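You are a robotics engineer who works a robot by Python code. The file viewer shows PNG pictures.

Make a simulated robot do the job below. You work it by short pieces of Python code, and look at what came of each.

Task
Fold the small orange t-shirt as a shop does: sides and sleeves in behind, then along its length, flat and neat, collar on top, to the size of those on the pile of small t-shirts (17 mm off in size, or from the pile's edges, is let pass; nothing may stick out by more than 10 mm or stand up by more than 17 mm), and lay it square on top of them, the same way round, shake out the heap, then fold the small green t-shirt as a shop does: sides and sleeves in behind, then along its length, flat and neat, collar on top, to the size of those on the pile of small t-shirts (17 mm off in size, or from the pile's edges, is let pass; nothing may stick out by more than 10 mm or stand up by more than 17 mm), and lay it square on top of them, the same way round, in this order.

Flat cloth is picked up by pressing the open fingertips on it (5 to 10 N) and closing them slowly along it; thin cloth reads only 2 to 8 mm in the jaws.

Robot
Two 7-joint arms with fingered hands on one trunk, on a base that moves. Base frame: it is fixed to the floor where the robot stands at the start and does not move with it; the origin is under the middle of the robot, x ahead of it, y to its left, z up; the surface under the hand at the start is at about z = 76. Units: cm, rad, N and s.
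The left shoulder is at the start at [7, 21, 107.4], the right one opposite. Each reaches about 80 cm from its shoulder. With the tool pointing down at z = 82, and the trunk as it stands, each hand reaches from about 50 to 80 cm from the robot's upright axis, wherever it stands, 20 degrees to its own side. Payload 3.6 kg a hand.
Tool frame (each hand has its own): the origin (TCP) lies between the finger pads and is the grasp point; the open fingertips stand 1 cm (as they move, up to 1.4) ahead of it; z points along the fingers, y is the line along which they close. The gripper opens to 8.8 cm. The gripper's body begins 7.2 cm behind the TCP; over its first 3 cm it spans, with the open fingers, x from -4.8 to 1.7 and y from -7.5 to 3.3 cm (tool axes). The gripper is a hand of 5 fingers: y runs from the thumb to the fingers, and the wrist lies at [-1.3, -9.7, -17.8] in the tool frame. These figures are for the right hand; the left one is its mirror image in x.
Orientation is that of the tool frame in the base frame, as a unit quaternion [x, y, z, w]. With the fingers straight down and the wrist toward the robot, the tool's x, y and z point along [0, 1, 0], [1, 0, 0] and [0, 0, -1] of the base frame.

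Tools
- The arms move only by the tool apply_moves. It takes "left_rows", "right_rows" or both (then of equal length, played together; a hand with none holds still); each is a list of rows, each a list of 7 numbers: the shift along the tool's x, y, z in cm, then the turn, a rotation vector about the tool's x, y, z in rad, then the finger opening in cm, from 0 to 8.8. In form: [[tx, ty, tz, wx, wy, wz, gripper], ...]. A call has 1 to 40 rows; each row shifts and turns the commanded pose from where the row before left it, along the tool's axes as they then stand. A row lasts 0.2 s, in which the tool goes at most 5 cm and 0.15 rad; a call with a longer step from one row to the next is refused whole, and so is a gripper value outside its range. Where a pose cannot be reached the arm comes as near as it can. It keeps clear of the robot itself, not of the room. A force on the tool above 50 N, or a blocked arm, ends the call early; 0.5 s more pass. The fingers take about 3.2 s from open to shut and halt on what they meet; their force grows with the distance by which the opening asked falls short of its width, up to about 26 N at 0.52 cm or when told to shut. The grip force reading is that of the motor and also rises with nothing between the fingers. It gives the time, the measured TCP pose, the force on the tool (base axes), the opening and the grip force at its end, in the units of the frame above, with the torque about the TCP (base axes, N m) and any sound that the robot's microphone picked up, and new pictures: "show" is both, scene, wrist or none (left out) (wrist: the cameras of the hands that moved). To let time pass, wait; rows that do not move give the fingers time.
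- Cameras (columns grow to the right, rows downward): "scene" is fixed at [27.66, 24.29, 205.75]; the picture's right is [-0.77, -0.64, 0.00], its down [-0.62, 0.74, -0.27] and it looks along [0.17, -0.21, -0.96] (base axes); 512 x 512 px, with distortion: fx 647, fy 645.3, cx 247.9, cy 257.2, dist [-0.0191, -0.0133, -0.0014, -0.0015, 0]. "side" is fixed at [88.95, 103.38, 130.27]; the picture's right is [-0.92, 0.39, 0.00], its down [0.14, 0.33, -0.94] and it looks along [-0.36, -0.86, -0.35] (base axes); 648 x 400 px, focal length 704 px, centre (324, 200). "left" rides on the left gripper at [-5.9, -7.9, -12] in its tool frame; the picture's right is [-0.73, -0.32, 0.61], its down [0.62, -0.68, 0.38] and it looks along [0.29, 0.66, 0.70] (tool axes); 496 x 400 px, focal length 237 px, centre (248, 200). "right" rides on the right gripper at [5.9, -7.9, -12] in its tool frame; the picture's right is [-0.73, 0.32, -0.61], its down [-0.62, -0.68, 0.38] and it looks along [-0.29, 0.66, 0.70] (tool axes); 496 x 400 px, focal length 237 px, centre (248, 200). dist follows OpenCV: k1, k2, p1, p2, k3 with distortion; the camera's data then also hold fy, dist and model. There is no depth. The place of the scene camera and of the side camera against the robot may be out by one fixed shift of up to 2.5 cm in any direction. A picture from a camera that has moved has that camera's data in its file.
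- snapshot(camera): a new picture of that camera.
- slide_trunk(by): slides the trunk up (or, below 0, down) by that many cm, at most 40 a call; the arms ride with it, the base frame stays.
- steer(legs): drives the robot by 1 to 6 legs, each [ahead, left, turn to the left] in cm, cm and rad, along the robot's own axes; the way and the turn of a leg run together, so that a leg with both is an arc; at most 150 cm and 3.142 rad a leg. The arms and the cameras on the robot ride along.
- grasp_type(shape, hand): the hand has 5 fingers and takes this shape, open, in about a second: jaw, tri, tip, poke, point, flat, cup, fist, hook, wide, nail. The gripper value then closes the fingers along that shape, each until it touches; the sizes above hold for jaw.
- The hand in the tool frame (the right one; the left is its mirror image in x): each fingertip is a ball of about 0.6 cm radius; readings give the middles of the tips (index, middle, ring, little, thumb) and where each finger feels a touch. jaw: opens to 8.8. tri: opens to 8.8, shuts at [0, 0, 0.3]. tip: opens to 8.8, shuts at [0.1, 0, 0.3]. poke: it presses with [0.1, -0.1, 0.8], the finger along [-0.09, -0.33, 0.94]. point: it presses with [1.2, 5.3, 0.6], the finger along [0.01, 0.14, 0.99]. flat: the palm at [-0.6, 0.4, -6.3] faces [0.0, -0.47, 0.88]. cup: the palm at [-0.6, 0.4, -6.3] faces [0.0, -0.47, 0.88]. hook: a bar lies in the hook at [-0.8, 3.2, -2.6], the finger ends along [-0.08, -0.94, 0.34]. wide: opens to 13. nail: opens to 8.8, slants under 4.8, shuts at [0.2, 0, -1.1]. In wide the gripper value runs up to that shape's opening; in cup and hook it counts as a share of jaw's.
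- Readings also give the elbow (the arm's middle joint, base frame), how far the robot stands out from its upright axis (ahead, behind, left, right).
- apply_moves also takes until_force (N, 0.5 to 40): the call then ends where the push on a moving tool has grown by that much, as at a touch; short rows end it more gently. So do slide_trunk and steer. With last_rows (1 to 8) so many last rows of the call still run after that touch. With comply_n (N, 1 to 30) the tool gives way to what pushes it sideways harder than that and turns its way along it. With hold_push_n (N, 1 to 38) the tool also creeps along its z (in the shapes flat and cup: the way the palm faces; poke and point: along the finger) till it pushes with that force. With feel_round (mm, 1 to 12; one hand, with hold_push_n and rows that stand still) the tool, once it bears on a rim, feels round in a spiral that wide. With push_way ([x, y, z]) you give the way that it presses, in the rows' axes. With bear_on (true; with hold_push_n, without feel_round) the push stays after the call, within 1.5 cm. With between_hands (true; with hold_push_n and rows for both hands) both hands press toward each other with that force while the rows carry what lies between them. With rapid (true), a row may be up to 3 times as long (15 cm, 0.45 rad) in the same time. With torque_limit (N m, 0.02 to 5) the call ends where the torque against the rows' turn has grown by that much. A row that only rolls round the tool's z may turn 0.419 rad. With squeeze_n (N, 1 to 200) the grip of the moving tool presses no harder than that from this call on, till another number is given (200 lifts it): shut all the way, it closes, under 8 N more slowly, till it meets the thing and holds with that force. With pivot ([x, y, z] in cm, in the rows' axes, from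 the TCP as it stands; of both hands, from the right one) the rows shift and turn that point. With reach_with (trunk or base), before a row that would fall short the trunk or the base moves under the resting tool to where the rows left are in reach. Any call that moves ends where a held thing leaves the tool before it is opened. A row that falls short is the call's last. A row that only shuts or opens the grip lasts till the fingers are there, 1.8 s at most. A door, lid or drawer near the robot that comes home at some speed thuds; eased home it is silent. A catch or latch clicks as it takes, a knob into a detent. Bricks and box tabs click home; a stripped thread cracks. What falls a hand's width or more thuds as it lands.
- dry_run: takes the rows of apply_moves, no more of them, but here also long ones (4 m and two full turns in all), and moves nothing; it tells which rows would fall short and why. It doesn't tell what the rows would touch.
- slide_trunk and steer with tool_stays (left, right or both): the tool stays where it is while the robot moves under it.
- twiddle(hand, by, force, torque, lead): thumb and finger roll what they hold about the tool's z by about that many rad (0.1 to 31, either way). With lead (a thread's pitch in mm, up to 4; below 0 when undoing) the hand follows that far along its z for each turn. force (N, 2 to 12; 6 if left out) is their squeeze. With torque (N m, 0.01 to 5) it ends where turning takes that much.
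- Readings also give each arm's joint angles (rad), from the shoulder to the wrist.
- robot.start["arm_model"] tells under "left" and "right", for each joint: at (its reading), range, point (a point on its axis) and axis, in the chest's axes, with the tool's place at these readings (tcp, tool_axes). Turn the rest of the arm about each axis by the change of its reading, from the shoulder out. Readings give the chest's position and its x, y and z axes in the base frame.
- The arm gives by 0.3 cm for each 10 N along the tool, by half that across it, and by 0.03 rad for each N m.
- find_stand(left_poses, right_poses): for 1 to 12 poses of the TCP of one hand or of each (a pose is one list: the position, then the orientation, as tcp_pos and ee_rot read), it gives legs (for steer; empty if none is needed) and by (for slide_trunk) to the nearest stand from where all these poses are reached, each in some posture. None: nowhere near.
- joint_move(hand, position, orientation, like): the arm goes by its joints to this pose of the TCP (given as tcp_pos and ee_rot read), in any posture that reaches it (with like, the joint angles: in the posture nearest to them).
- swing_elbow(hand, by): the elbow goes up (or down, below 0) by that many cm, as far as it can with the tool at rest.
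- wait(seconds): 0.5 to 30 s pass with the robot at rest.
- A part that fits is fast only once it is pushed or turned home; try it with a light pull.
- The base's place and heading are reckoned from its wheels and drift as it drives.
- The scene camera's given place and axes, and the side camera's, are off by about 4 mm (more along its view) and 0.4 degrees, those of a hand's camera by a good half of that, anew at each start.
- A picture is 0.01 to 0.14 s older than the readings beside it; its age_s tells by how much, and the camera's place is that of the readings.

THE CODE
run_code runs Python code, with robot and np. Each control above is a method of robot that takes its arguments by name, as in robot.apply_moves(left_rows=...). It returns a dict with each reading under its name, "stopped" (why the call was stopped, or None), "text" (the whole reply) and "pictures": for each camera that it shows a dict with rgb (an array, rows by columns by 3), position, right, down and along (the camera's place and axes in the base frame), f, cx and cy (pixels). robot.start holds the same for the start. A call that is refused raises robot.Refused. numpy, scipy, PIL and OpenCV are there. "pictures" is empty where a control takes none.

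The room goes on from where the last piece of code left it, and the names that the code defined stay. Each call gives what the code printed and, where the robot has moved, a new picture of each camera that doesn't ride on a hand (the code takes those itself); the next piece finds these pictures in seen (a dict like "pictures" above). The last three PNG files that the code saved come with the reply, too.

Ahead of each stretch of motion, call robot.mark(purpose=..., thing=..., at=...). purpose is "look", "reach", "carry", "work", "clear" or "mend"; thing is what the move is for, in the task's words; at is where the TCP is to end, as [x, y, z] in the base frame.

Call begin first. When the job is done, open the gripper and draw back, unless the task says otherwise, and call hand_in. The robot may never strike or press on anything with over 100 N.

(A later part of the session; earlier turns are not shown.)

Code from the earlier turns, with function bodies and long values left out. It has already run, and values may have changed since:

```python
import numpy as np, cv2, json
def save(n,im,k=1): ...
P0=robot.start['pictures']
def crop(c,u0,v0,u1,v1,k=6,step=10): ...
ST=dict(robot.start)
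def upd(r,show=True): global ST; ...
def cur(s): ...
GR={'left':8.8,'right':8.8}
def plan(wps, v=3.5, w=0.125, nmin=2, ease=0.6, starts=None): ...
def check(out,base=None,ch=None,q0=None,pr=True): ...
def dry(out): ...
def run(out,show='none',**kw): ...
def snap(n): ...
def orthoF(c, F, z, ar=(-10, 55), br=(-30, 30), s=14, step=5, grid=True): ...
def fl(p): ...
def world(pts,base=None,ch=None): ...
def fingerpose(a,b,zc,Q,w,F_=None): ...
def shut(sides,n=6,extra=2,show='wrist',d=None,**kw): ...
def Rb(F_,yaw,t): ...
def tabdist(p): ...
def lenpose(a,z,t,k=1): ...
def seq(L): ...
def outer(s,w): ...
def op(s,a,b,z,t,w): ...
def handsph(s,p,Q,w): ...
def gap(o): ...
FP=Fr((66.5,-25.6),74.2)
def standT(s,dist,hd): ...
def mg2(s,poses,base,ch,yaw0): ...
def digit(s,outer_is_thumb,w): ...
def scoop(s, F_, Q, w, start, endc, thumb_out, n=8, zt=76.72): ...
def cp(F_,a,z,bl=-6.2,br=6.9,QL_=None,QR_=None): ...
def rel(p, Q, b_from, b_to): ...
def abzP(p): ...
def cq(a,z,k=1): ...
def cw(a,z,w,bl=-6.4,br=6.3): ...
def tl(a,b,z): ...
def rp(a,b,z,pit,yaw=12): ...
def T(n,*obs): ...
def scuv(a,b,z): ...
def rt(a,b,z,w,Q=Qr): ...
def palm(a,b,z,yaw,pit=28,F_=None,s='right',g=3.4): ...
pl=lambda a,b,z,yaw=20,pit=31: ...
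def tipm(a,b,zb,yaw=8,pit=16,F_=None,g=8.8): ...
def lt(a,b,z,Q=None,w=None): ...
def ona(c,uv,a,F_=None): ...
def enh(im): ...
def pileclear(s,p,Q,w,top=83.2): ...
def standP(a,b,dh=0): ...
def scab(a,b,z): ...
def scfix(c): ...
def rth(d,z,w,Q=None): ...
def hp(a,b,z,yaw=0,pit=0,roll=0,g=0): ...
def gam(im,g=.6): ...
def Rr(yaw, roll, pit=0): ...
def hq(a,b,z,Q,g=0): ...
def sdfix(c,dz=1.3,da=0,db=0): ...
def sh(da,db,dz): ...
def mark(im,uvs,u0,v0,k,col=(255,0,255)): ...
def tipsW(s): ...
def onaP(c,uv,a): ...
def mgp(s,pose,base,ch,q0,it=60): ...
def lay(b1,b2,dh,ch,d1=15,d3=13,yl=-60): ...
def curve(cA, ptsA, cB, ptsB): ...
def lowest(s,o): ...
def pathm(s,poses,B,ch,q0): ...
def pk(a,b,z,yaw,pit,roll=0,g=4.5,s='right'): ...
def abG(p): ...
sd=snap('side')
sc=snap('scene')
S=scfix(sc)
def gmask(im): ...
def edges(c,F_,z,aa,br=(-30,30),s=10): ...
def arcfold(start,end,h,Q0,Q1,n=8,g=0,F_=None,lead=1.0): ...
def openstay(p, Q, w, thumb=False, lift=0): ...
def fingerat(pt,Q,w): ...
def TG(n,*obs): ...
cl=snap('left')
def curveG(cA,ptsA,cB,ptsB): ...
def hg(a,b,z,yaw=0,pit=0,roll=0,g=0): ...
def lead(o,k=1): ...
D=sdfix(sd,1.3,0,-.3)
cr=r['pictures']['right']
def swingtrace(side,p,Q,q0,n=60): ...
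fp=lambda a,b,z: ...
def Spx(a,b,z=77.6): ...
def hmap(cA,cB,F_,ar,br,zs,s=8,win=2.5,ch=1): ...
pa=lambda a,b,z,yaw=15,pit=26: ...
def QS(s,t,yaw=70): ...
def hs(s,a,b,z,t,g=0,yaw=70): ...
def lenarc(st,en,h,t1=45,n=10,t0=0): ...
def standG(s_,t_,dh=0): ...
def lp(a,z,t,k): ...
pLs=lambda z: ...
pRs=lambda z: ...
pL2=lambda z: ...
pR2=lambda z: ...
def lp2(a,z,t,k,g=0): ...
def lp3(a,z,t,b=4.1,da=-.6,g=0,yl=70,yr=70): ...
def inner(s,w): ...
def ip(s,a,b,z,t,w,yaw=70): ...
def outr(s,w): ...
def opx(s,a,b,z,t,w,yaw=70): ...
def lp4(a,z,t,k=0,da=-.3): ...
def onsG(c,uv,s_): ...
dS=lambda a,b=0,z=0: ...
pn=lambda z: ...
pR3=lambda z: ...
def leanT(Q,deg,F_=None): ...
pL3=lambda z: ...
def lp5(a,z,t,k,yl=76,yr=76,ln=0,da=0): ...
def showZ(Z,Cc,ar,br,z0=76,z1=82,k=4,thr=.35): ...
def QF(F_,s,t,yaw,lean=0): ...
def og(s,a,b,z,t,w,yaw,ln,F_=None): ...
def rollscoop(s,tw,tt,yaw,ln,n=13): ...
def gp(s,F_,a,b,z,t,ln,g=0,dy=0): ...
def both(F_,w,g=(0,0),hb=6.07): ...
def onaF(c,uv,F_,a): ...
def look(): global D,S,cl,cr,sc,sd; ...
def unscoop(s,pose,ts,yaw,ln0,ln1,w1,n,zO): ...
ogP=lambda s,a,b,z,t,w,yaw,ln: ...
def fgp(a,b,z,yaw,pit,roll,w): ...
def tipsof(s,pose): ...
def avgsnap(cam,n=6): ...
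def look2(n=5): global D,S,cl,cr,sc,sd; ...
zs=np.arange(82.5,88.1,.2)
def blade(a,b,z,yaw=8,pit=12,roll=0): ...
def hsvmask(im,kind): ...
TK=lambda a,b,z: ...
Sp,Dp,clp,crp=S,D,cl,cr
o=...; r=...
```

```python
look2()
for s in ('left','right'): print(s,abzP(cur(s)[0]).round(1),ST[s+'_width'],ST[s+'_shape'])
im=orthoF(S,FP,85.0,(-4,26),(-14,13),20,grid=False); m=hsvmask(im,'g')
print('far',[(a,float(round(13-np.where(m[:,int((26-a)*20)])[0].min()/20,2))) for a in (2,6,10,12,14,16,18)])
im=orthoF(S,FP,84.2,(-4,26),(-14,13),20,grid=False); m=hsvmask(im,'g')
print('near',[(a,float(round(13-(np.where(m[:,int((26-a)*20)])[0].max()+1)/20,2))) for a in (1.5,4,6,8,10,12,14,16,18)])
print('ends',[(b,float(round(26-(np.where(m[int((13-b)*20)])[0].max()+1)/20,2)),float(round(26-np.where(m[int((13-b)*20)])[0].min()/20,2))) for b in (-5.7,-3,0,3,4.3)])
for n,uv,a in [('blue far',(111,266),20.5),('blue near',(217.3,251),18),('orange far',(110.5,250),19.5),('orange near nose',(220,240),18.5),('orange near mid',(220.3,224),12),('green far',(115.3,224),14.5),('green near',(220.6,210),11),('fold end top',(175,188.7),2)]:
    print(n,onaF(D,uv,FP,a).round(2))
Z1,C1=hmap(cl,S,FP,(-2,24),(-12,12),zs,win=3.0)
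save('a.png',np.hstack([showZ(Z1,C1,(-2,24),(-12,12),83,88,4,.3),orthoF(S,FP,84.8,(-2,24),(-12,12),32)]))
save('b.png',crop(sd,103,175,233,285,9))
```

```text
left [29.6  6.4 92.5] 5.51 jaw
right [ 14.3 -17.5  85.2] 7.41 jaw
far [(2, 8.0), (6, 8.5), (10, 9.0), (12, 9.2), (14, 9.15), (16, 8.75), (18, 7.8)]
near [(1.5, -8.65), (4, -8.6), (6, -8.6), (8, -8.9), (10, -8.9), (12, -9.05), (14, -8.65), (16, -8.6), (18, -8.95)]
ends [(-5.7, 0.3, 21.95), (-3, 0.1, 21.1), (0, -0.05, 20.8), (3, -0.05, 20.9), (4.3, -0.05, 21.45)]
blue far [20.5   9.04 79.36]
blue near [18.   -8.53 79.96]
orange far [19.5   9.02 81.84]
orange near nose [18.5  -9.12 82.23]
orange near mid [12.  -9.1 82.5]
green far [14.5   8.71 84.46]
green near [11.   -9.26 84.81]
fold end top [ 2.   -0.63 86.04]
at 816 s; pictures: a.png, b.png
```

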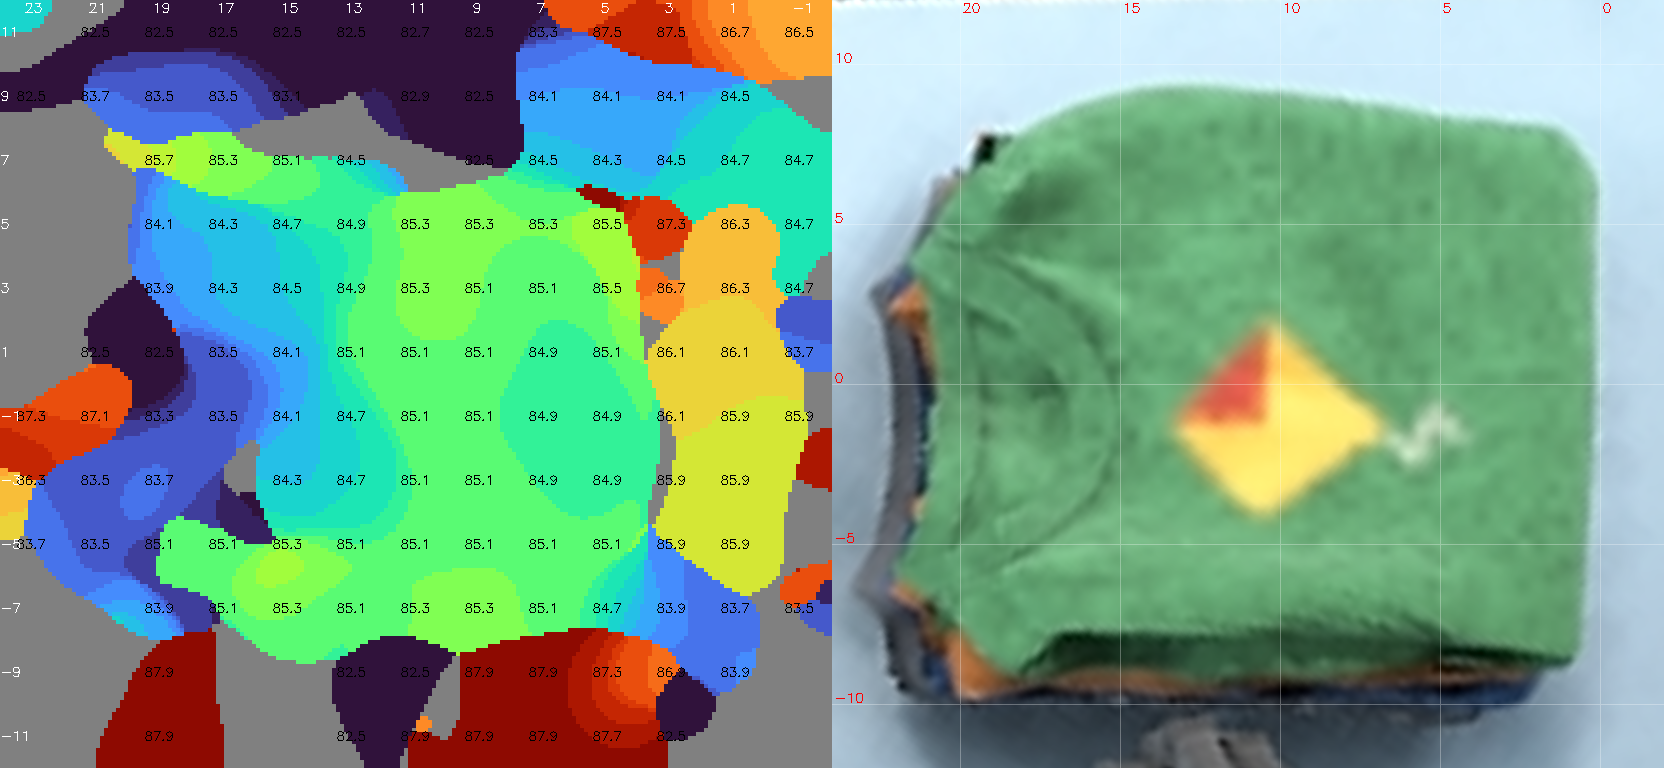

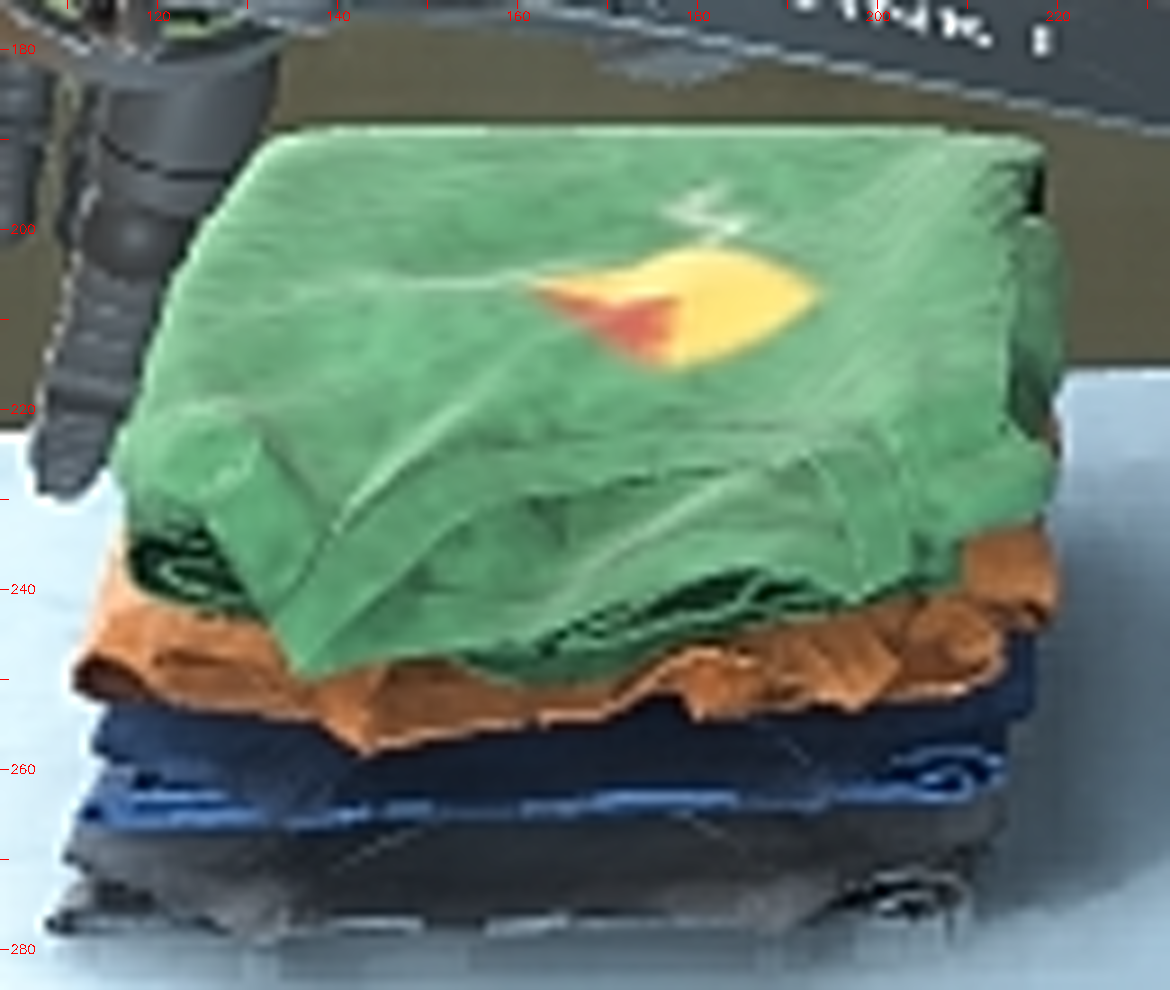

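```python
def tp(a,b,z,Q,g=8.8): return (FP.P(a,b,z),Q,g)
WL=[tp(32,2,97,QF(FP,'left',10,66,14),7),tp(37,-12,102,QF(FP,'left',4,35,6))]
WR=[tp(10,-19,92,FP.R(11,11,3),8.2),tp(-4,-20,101,FP.R(20,4,0))]
o=plan({'left':WL,'right':WR},v=2.8); print(gap(o).round(1)); check(o); r=dry(o)
print([round(float(min(pileclear(s,*x,top=86.5) for x in o[s])),1) for s in o])
if 'short' not in r['text'][:80] and gap(o).min()>1.2:
    robot.mark(purpose='clear',thing='pile of small t-shirts',at=fl(WR[-1][0]))
    run(o); Sp=S; look2()
    save('a.png',np.hstack([orthoF(x,FP,84.8,(-4,26),(-14,13),24) for x in (Sp,S)])); save('b.png',np.hstack([P0['scene']['rgb'],sc['rgb']]),2); save('c.png',crop(sd,95,170,245,290,7))
```

```text
[20.5 20.7 21.1 21.7 22.7 24.  25.6 27.7 29.9 31.9 33.4]
left 11 min margin 0.24 at 0 end q [ 1.98  1.15 -1.64  1.86  1.72 -1.05  0.13]
right 11 min margin 0.18 at 5 end q [ 2.3   1.11 -1.89  2.26  1.51 -1.14  0.86]
every row is in reach
left fingertips at the last pose, as now bent (base frame): [[66.7, 10.4, 102.0], [67.7, 11.3, 102.1], [68.9, 12.2, 102.4], [69.8, 12.9, 103.4], [62.9, 15.9, 101.2]]
right fingertips at the last pose, as now bent (base frame): [[50.3, -23.1, 101.0], [50.5, -24.5, 101.0], [50.6, -25.9, 101.3], [50.4, -27.2, 102.6], [41.7, -24.2, 100.5]]
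[8.6, 3.4]
t=819.2 stopped=None base=[7.81, 5.1, -0.277] chest=[8.15, 5.02, 104.55]
  left [64.88, 13.24, 101.98] F [-0.3, -0.7, 0.2] w 8.76 gf 0.0 q [ 1.61  1.14 -1.16  1.88  1.6  -1.22  0.16]
  right [46.06, -23.98, 101.07] F [-0.2, 0.2, 0.0] w 8.53 gf 0.1 q [ 2.36  1.1  -1.95  2.26  1.52 -1.11  0.86]
at 819 s; pictures: scene, side, a.png, c.png
```

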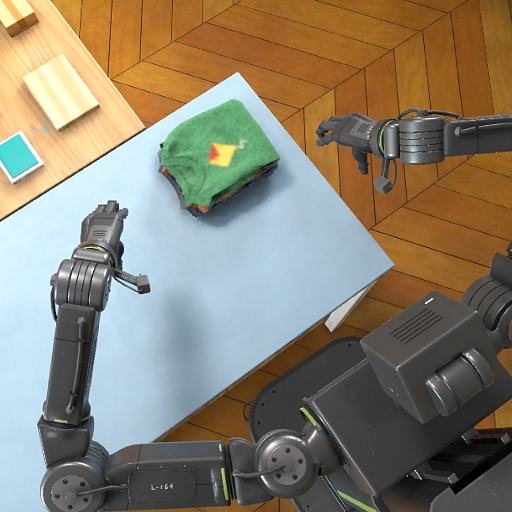

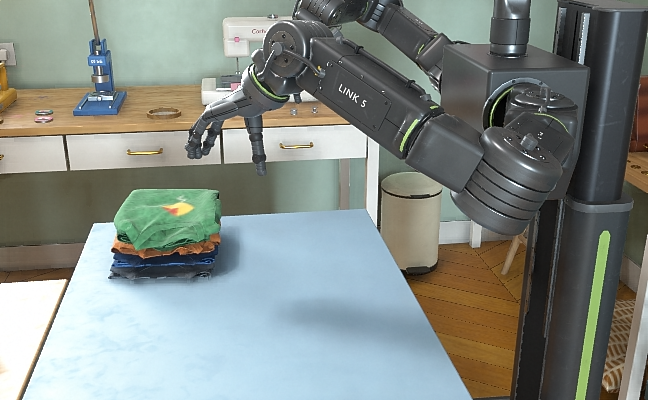

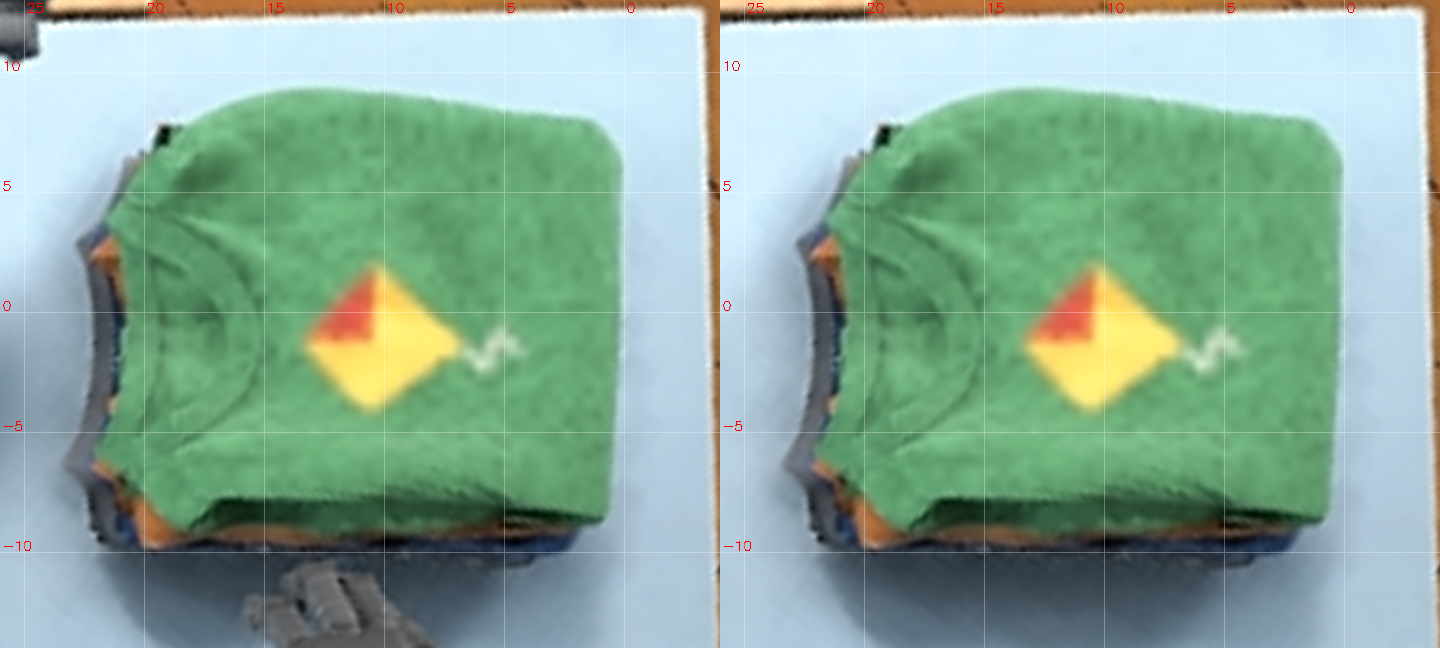

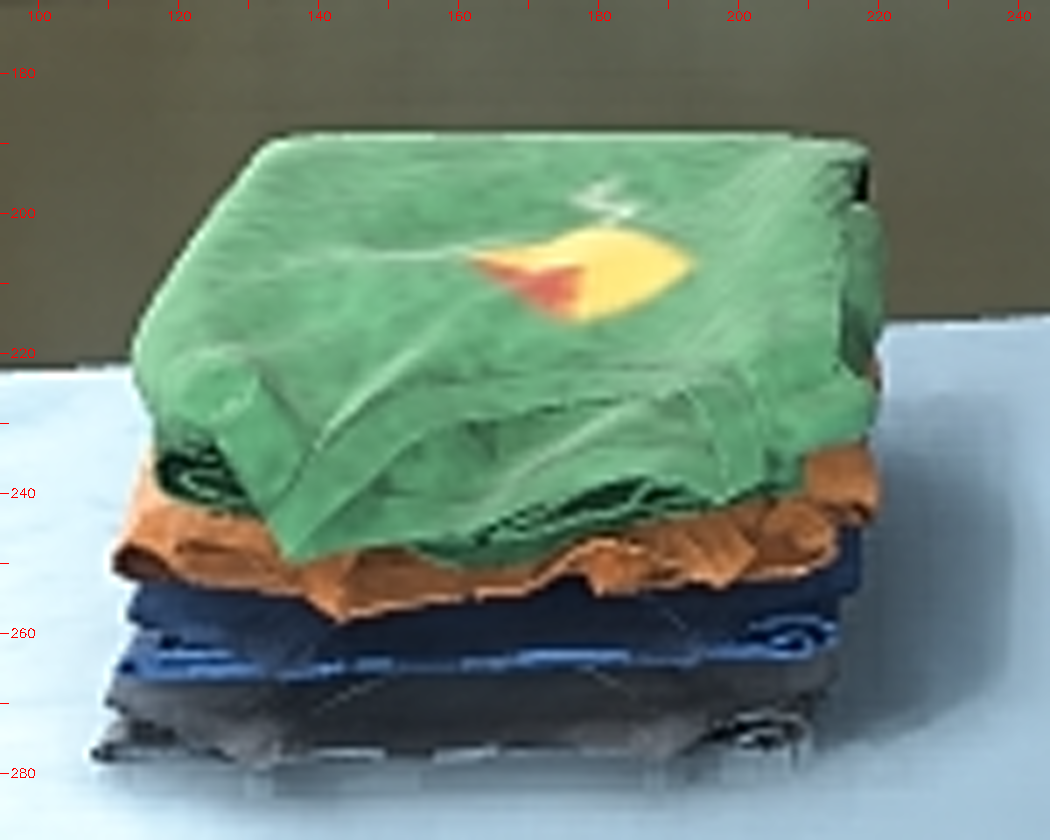

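```python
p0=robot.start['pictures']['scene']['rgb'] if 'pictures' in robot.start else P0['scene']['rgb']
save('cmp.png',np.hstack([np.ascontiguousarray(p0[:260,:330]),np.ascontiguousarray(sc['rgb'][:260,:330])]),2.5)
print('green far',onaF(D,(113.3,220),FP,14).round(2),'near',onaF(D,(220.6,210),FP,11).round(2))
```

```text
green far [14.    9.06 85.02] near [11.   -9.26 84.81]
at 819 s; pictures: cmp.png
```

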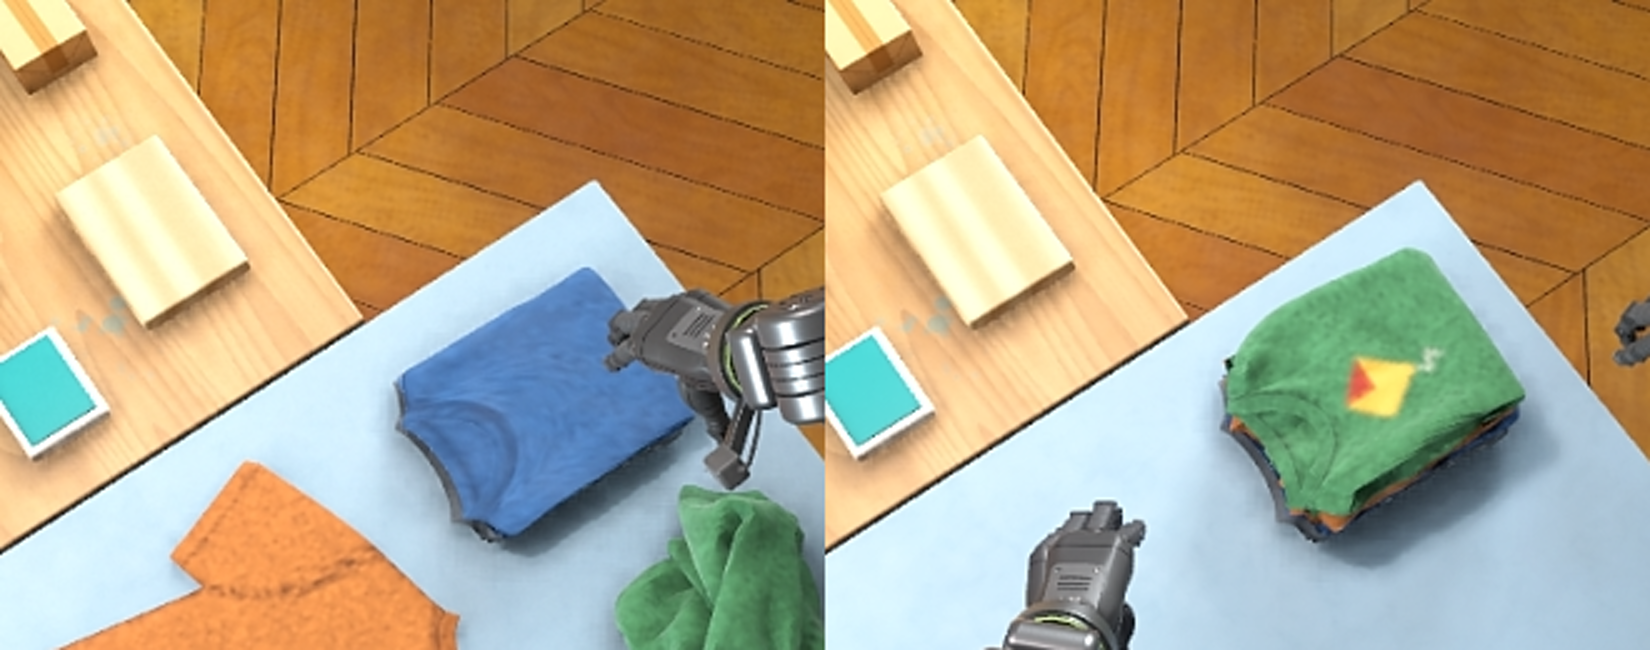

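Request:
hand_in()

```text
Handed in.
```

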